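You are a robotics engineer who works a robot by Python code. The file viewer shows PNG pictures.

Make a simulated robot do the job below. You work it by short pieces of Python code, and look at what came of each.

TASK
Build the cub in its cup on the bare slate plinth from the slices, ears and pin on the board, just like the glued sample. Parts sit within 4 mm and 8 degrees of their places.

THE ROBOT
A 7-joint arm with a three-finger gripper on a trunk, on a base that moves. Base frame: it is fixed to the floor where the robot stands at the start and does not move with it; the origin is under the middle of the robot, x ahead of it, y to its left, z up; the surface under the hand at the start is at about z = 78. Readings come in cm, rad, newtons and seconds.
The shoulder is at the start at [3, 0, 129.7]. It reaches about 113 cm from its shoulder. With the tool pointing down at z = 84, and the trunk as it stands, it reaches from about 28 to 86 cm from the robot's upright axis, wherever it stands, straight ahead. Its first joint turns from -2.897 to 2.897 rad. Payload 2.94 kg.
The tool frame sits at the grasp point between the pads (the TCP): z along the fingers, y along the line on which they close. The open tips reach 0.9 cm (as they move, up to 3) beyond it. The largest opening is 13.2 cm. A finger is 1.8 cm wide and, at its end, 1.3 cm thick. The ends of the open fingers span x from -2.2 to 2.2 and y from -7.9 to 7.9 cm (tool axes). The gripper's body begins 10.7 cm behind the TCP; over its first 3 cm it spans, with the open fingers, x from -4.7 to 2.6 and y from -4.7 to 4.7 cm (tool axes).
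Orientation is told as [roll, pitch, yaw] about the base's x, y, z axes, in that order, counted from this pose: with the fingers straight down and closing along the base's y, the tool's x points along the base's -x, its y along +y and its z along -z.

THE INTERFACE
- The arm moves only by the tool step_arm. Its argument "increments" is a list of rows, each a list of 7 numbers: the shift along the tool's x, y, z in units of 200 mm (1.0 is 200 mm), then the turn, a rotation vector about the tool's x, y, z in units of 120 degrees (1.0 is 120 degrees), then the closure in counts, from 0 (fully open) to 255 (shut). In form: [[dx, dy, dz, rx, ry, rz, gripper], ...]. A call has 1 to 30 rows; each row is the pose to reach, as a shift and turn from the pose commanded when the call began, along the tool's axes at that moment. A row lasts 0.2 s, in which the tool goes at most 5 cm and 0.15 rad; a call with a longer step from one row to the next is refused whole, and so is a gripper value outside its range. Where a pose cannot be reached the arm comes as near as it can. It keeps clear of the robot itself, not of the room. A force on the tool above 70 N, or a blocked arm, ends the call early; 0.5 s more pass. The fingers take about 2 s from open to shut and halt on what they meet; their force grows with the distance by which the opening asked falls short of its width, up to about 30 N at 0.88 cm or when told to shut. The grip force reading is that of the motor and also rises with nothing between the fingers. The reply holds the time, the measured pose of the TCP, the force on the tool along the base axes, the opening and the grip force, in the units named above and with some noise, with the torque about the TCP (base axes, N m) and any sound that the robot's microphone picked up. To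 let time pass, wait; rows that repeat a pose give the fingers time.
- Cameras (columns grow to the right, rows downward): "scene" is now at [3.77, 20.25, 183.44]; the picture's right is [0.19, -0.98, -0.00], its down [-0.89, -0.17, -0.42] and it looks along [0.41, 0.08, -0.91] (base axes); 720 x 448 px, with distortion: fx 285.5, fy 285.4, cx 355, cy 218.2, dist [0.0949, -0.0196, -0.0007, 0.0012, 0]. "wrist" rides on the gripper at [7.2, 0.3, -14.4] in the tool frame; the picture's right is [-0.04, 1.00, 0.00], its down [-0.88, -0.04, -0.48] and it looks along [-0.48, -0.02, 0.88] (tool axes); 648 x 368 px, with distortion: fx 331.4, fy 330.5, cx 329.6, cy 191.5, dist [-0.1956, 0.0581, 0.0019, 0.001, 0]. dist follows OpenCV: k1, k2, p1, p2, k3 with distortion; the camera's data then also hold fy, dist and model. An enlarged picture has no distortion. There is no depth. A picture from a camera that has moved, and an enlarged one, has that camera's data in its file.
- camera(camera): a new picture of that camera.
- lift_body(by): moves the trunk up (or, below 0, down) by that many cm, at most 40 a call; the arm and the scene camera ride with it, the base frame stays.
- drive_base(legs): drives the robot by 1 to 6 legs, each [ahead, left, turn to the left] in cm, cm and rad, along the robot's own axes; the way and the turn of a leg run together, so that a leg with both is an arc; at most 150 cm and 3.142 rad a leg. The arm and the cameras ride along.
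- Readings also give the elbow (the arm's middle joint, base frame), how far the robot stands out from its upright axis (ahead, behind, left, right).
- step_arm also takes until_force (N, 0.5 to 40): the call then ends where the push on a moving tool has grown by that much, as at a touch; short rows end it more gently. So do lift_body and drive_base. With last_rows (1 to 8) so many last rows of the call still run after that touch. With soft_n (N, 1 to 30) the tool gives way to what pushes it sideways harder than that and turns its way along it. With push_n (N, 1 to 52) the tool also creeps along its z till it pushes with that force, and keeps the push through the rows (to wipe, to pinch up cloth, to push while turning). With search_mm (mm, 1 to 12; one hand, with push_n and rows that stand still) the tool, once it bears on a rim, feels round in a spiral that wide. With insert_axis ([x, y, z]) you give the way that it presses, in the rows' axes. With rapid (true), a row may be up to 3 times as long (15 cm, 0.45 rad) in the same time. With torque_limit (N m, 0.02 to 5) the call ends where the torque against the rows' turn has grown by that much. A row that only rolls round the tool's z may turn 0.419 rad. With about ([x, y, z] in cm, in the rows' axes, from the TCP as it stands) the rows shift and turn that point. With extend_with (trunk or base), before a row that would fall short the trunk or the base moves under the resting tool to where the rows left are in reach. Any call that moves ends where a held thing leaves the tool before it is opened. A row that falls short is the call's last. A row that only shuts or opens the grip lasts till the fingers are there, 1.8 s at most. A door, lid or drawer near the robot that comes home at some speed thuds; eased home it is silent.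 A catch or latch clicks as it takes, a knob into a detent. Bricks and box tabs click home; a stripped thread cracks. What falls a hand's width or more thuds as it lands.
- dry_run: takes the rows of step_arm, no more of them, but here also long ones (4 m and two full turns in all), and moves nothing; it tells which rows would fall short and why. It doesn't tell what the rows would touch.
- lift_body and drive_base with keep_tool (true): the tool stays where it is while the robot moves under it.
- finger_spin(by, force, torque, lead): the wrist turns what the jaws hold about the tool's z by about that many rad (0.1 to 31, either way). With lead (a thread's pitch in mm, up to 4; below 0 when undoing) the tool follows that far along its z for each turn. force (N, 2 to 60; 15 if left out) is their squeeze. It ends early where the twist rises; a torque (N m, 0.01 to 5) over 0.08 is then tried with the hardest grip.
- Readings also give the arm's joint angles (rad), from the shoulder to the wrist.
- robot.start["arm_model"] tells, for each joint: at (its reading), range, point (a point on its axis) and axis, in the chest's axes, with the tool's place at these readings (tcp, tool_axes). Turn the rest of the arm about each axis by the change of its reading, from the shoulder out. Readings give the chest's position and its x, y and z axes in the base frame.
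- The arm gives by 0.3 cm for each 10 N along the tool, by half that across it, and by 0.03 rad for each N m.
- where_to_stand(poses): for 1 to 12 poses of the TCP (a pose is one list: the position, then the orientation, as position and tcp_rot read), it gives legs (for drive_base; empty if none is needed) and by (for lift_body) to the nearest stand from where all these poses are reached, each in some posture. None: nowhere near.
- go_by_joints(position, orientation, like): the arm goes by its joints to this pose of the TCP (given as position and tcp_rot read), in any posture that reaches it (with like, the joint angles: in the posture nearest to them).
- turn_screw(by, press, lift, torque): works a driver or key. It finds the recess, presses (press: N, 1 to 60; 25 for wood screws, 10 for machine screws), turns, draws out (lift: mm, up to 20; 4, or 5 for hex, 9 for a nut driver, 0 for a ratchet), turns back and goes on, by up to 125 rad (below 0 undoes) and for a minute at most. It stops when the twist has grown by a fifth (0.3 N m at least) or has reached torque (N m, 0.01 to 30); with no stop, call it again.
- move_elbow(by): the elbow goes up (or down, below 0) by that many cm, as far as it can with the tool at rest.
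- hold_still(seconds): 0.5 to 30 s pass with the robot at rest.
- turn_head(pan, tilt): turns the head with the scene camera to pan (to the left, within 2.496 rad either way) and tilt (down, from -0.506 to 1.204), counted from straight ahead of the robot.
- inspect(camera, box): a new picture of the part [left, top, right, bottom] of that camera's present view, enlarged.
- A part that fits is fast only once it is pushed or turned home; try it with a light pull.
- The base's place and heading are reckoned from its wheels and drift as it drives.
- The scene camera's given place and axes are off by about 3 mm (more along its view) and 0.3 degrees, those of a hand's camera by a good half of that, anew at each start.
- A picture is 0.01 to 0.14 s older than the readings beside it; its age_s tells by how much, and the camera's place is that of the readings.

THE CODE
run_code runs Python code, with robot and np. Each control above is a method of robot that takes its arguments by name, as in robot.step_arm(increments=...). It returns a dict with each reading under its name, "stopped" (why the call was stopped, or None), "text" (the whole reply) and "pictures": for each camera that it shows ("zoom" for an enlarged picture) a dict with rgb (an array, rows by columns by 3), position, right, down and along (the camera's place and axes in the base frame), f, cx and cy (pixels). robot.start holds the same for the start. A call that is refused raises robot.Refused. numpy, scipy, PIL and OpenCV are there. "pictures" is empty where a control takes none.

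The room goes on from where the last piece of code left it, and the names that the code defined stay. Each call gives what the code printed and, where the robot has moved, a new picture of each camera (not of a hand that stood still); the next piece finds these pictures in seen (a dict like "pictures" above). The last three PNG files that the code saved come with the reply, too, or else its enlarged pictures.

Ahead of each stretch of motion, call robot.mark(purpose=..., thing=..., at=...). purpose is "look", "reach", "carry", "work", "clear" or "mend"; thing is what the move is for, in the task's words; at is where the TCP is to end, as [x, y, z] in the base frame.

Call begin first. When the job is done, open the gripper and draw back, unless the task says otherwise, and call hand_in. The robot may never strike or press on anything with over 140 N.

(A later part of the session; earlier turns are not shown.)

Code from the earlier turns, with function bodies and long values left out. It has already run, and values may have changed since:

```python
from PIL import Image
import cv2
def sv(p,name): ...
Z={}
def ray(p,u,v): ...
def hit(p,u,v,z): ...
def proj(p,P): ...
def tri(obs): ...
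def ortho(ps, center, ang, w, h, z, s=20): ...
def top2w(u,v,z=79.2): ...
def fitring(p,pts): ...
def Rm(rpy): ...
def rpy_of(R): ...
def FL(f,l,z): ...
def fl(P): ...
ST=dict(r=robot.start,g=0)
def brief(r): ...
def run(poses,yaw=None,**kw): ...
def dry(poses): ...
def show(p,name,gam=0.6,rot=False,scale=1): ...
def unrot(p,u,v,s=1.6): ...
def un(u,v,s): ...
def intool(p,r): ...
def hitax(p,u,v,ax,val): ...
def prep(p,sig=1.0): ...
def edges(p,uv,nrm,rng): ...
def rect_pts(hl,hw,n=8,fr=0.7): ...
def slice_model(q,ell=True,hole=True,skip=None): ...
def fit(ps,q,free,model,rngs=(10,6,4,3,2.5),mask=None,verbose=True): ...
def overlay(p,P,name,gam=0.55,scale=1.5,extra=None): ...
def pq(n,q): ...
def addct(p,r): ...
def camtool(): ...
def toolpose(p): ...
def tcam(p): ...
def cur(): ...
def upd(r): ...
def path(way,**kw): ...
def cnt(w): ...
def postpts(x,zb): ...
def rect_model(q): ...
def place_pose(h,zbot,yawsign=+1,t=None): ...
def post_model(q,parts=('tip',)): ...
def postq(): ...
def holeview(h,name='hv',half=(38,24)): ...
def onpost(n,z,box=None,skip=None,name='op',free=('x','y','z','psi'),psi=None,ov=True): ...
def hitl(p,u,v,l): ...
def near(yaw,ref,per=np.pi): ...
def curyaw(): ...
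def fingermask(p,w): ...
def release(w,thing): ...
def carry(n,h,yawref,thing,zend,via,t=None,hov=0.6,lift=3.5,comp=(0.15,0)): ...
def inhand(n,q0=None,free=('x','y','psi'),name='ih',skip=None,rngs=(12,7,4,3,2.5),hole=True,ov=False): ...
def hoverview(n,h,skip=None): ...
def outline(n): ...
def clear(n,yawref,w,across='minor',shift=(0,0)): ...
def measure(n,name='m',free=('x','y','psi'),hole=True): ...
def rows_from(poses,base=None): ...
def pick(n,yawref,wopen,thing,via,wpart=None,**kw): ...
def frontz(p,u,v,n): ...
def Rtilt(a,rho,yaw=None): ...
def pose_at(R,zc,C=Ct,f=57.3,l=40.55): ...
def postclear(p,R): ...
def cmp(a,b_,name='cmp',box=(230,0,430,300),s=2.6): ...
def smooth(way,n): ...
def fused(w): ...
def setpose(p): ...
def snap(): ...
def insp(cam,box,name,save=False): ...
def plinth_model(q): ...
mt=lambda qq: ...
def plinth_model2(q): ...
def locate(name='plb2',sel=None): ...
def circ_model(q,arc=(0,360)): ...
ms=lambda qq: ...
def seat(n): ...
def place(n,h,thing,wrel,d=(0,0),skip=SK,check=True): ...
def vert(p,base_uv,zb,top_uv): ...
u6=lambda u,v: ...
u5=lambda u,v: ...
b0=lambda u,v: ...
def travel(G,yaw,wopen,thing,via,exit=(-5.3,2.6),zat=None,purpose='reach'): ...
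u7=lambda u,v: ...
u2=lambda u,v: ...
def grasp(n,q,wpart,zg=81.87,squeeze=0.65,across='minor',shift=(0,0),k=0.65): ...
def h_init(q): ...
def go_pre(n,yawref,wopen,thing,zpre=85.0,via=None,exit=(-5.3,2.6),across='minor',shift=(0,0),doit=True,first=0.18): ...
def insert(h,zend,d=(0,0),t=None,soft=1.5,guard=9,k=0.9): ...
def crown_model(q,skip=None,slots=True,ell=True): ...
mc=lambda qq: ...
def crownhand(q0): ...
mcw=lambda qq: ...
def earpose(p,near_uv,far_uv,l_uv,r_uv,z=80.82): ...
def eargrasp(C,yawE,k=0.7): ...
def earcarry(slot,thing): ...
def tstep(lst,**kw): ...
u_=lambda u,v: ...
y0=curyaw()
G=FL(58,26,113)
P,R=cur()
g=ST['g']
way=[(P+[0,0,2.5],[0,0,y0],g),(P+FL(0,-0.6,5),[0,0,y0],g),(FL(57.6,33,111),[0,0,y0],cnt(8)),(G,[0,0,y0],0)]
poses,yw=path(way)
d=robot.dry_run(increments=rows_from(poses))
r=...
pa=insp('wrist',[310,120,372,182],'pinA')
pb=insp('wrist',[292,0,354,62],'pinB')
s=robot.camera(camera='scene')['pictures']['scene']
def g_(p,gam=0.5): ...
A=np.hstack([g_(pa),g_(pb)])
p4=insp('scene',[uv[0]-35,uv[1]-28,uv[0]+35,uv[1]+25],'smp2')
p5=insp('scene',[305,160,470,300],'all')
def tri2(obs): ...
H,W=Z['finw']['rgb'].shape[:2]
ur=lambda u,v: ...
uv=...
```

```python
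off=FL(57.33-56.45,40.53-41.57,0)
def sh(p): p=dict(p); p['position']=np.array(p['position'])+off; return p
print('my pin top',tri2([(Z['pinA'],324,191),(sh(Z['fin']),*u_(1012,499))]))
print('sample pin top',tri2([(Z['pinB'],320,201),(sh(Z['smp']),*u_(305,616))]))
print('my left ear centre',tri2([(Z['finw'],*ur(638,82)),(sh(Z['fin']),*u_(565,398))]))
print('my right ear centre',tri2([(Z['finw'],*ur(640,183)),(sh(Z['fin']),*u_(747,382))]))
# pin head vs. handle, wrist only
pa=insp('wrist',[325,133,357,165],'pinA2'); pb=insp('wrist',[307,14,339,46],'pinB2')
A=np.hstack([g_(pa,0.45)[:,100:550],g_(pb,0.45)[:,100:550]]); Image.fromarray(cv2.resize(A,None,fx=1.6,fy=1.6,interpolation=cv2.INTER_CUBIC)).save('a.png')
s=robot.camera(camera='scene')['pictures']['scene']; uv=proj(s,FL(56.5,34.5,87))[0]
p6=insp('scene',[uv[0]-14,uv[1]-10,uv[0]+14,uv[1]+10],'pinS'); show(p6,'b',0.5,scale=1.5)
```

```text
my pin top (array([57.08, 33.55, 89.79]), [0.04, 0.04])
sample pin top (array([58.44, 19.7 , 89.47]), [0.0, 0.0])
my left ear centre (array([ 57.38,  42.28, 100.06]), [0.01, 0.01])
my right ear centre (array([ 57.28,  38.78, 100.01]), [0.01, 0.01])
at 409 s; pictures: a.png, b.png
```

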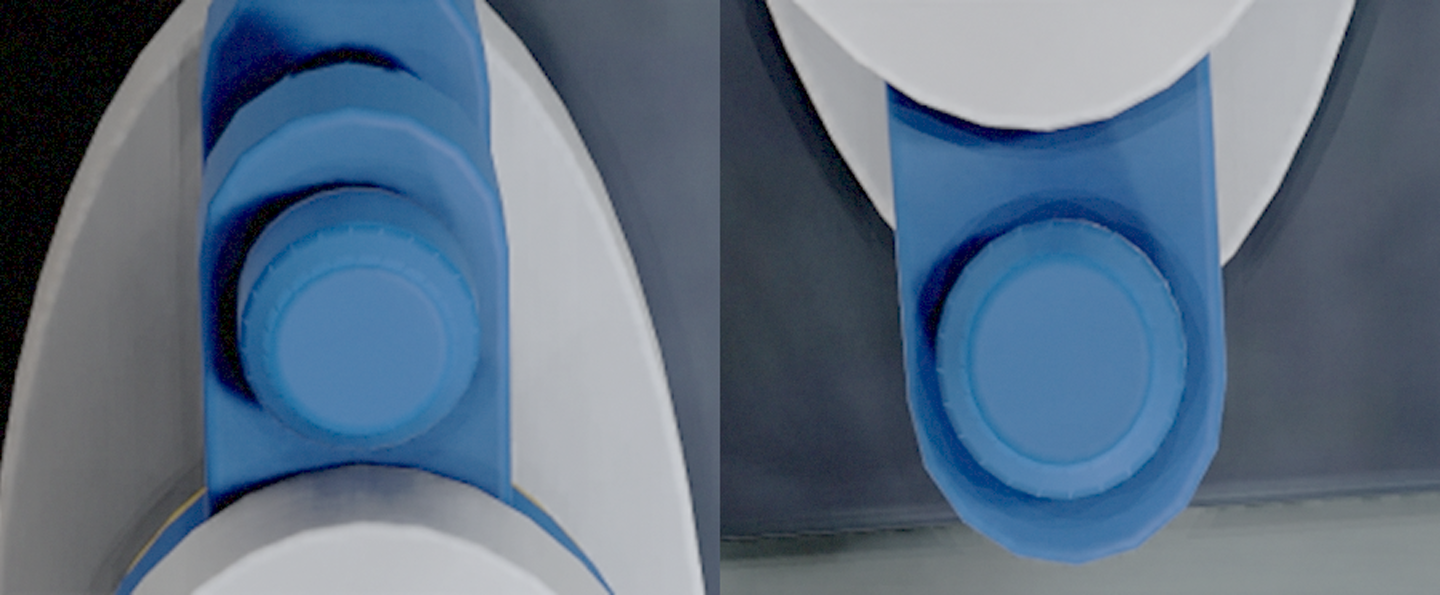

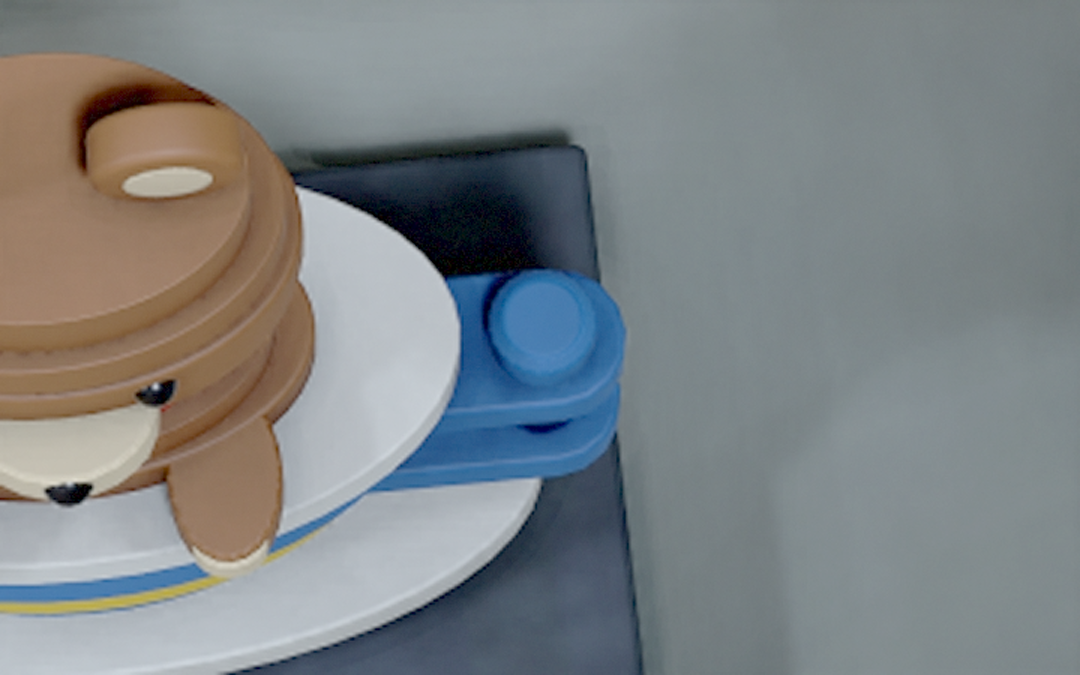

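Request:
hand_in()

```text
Handed in.
```

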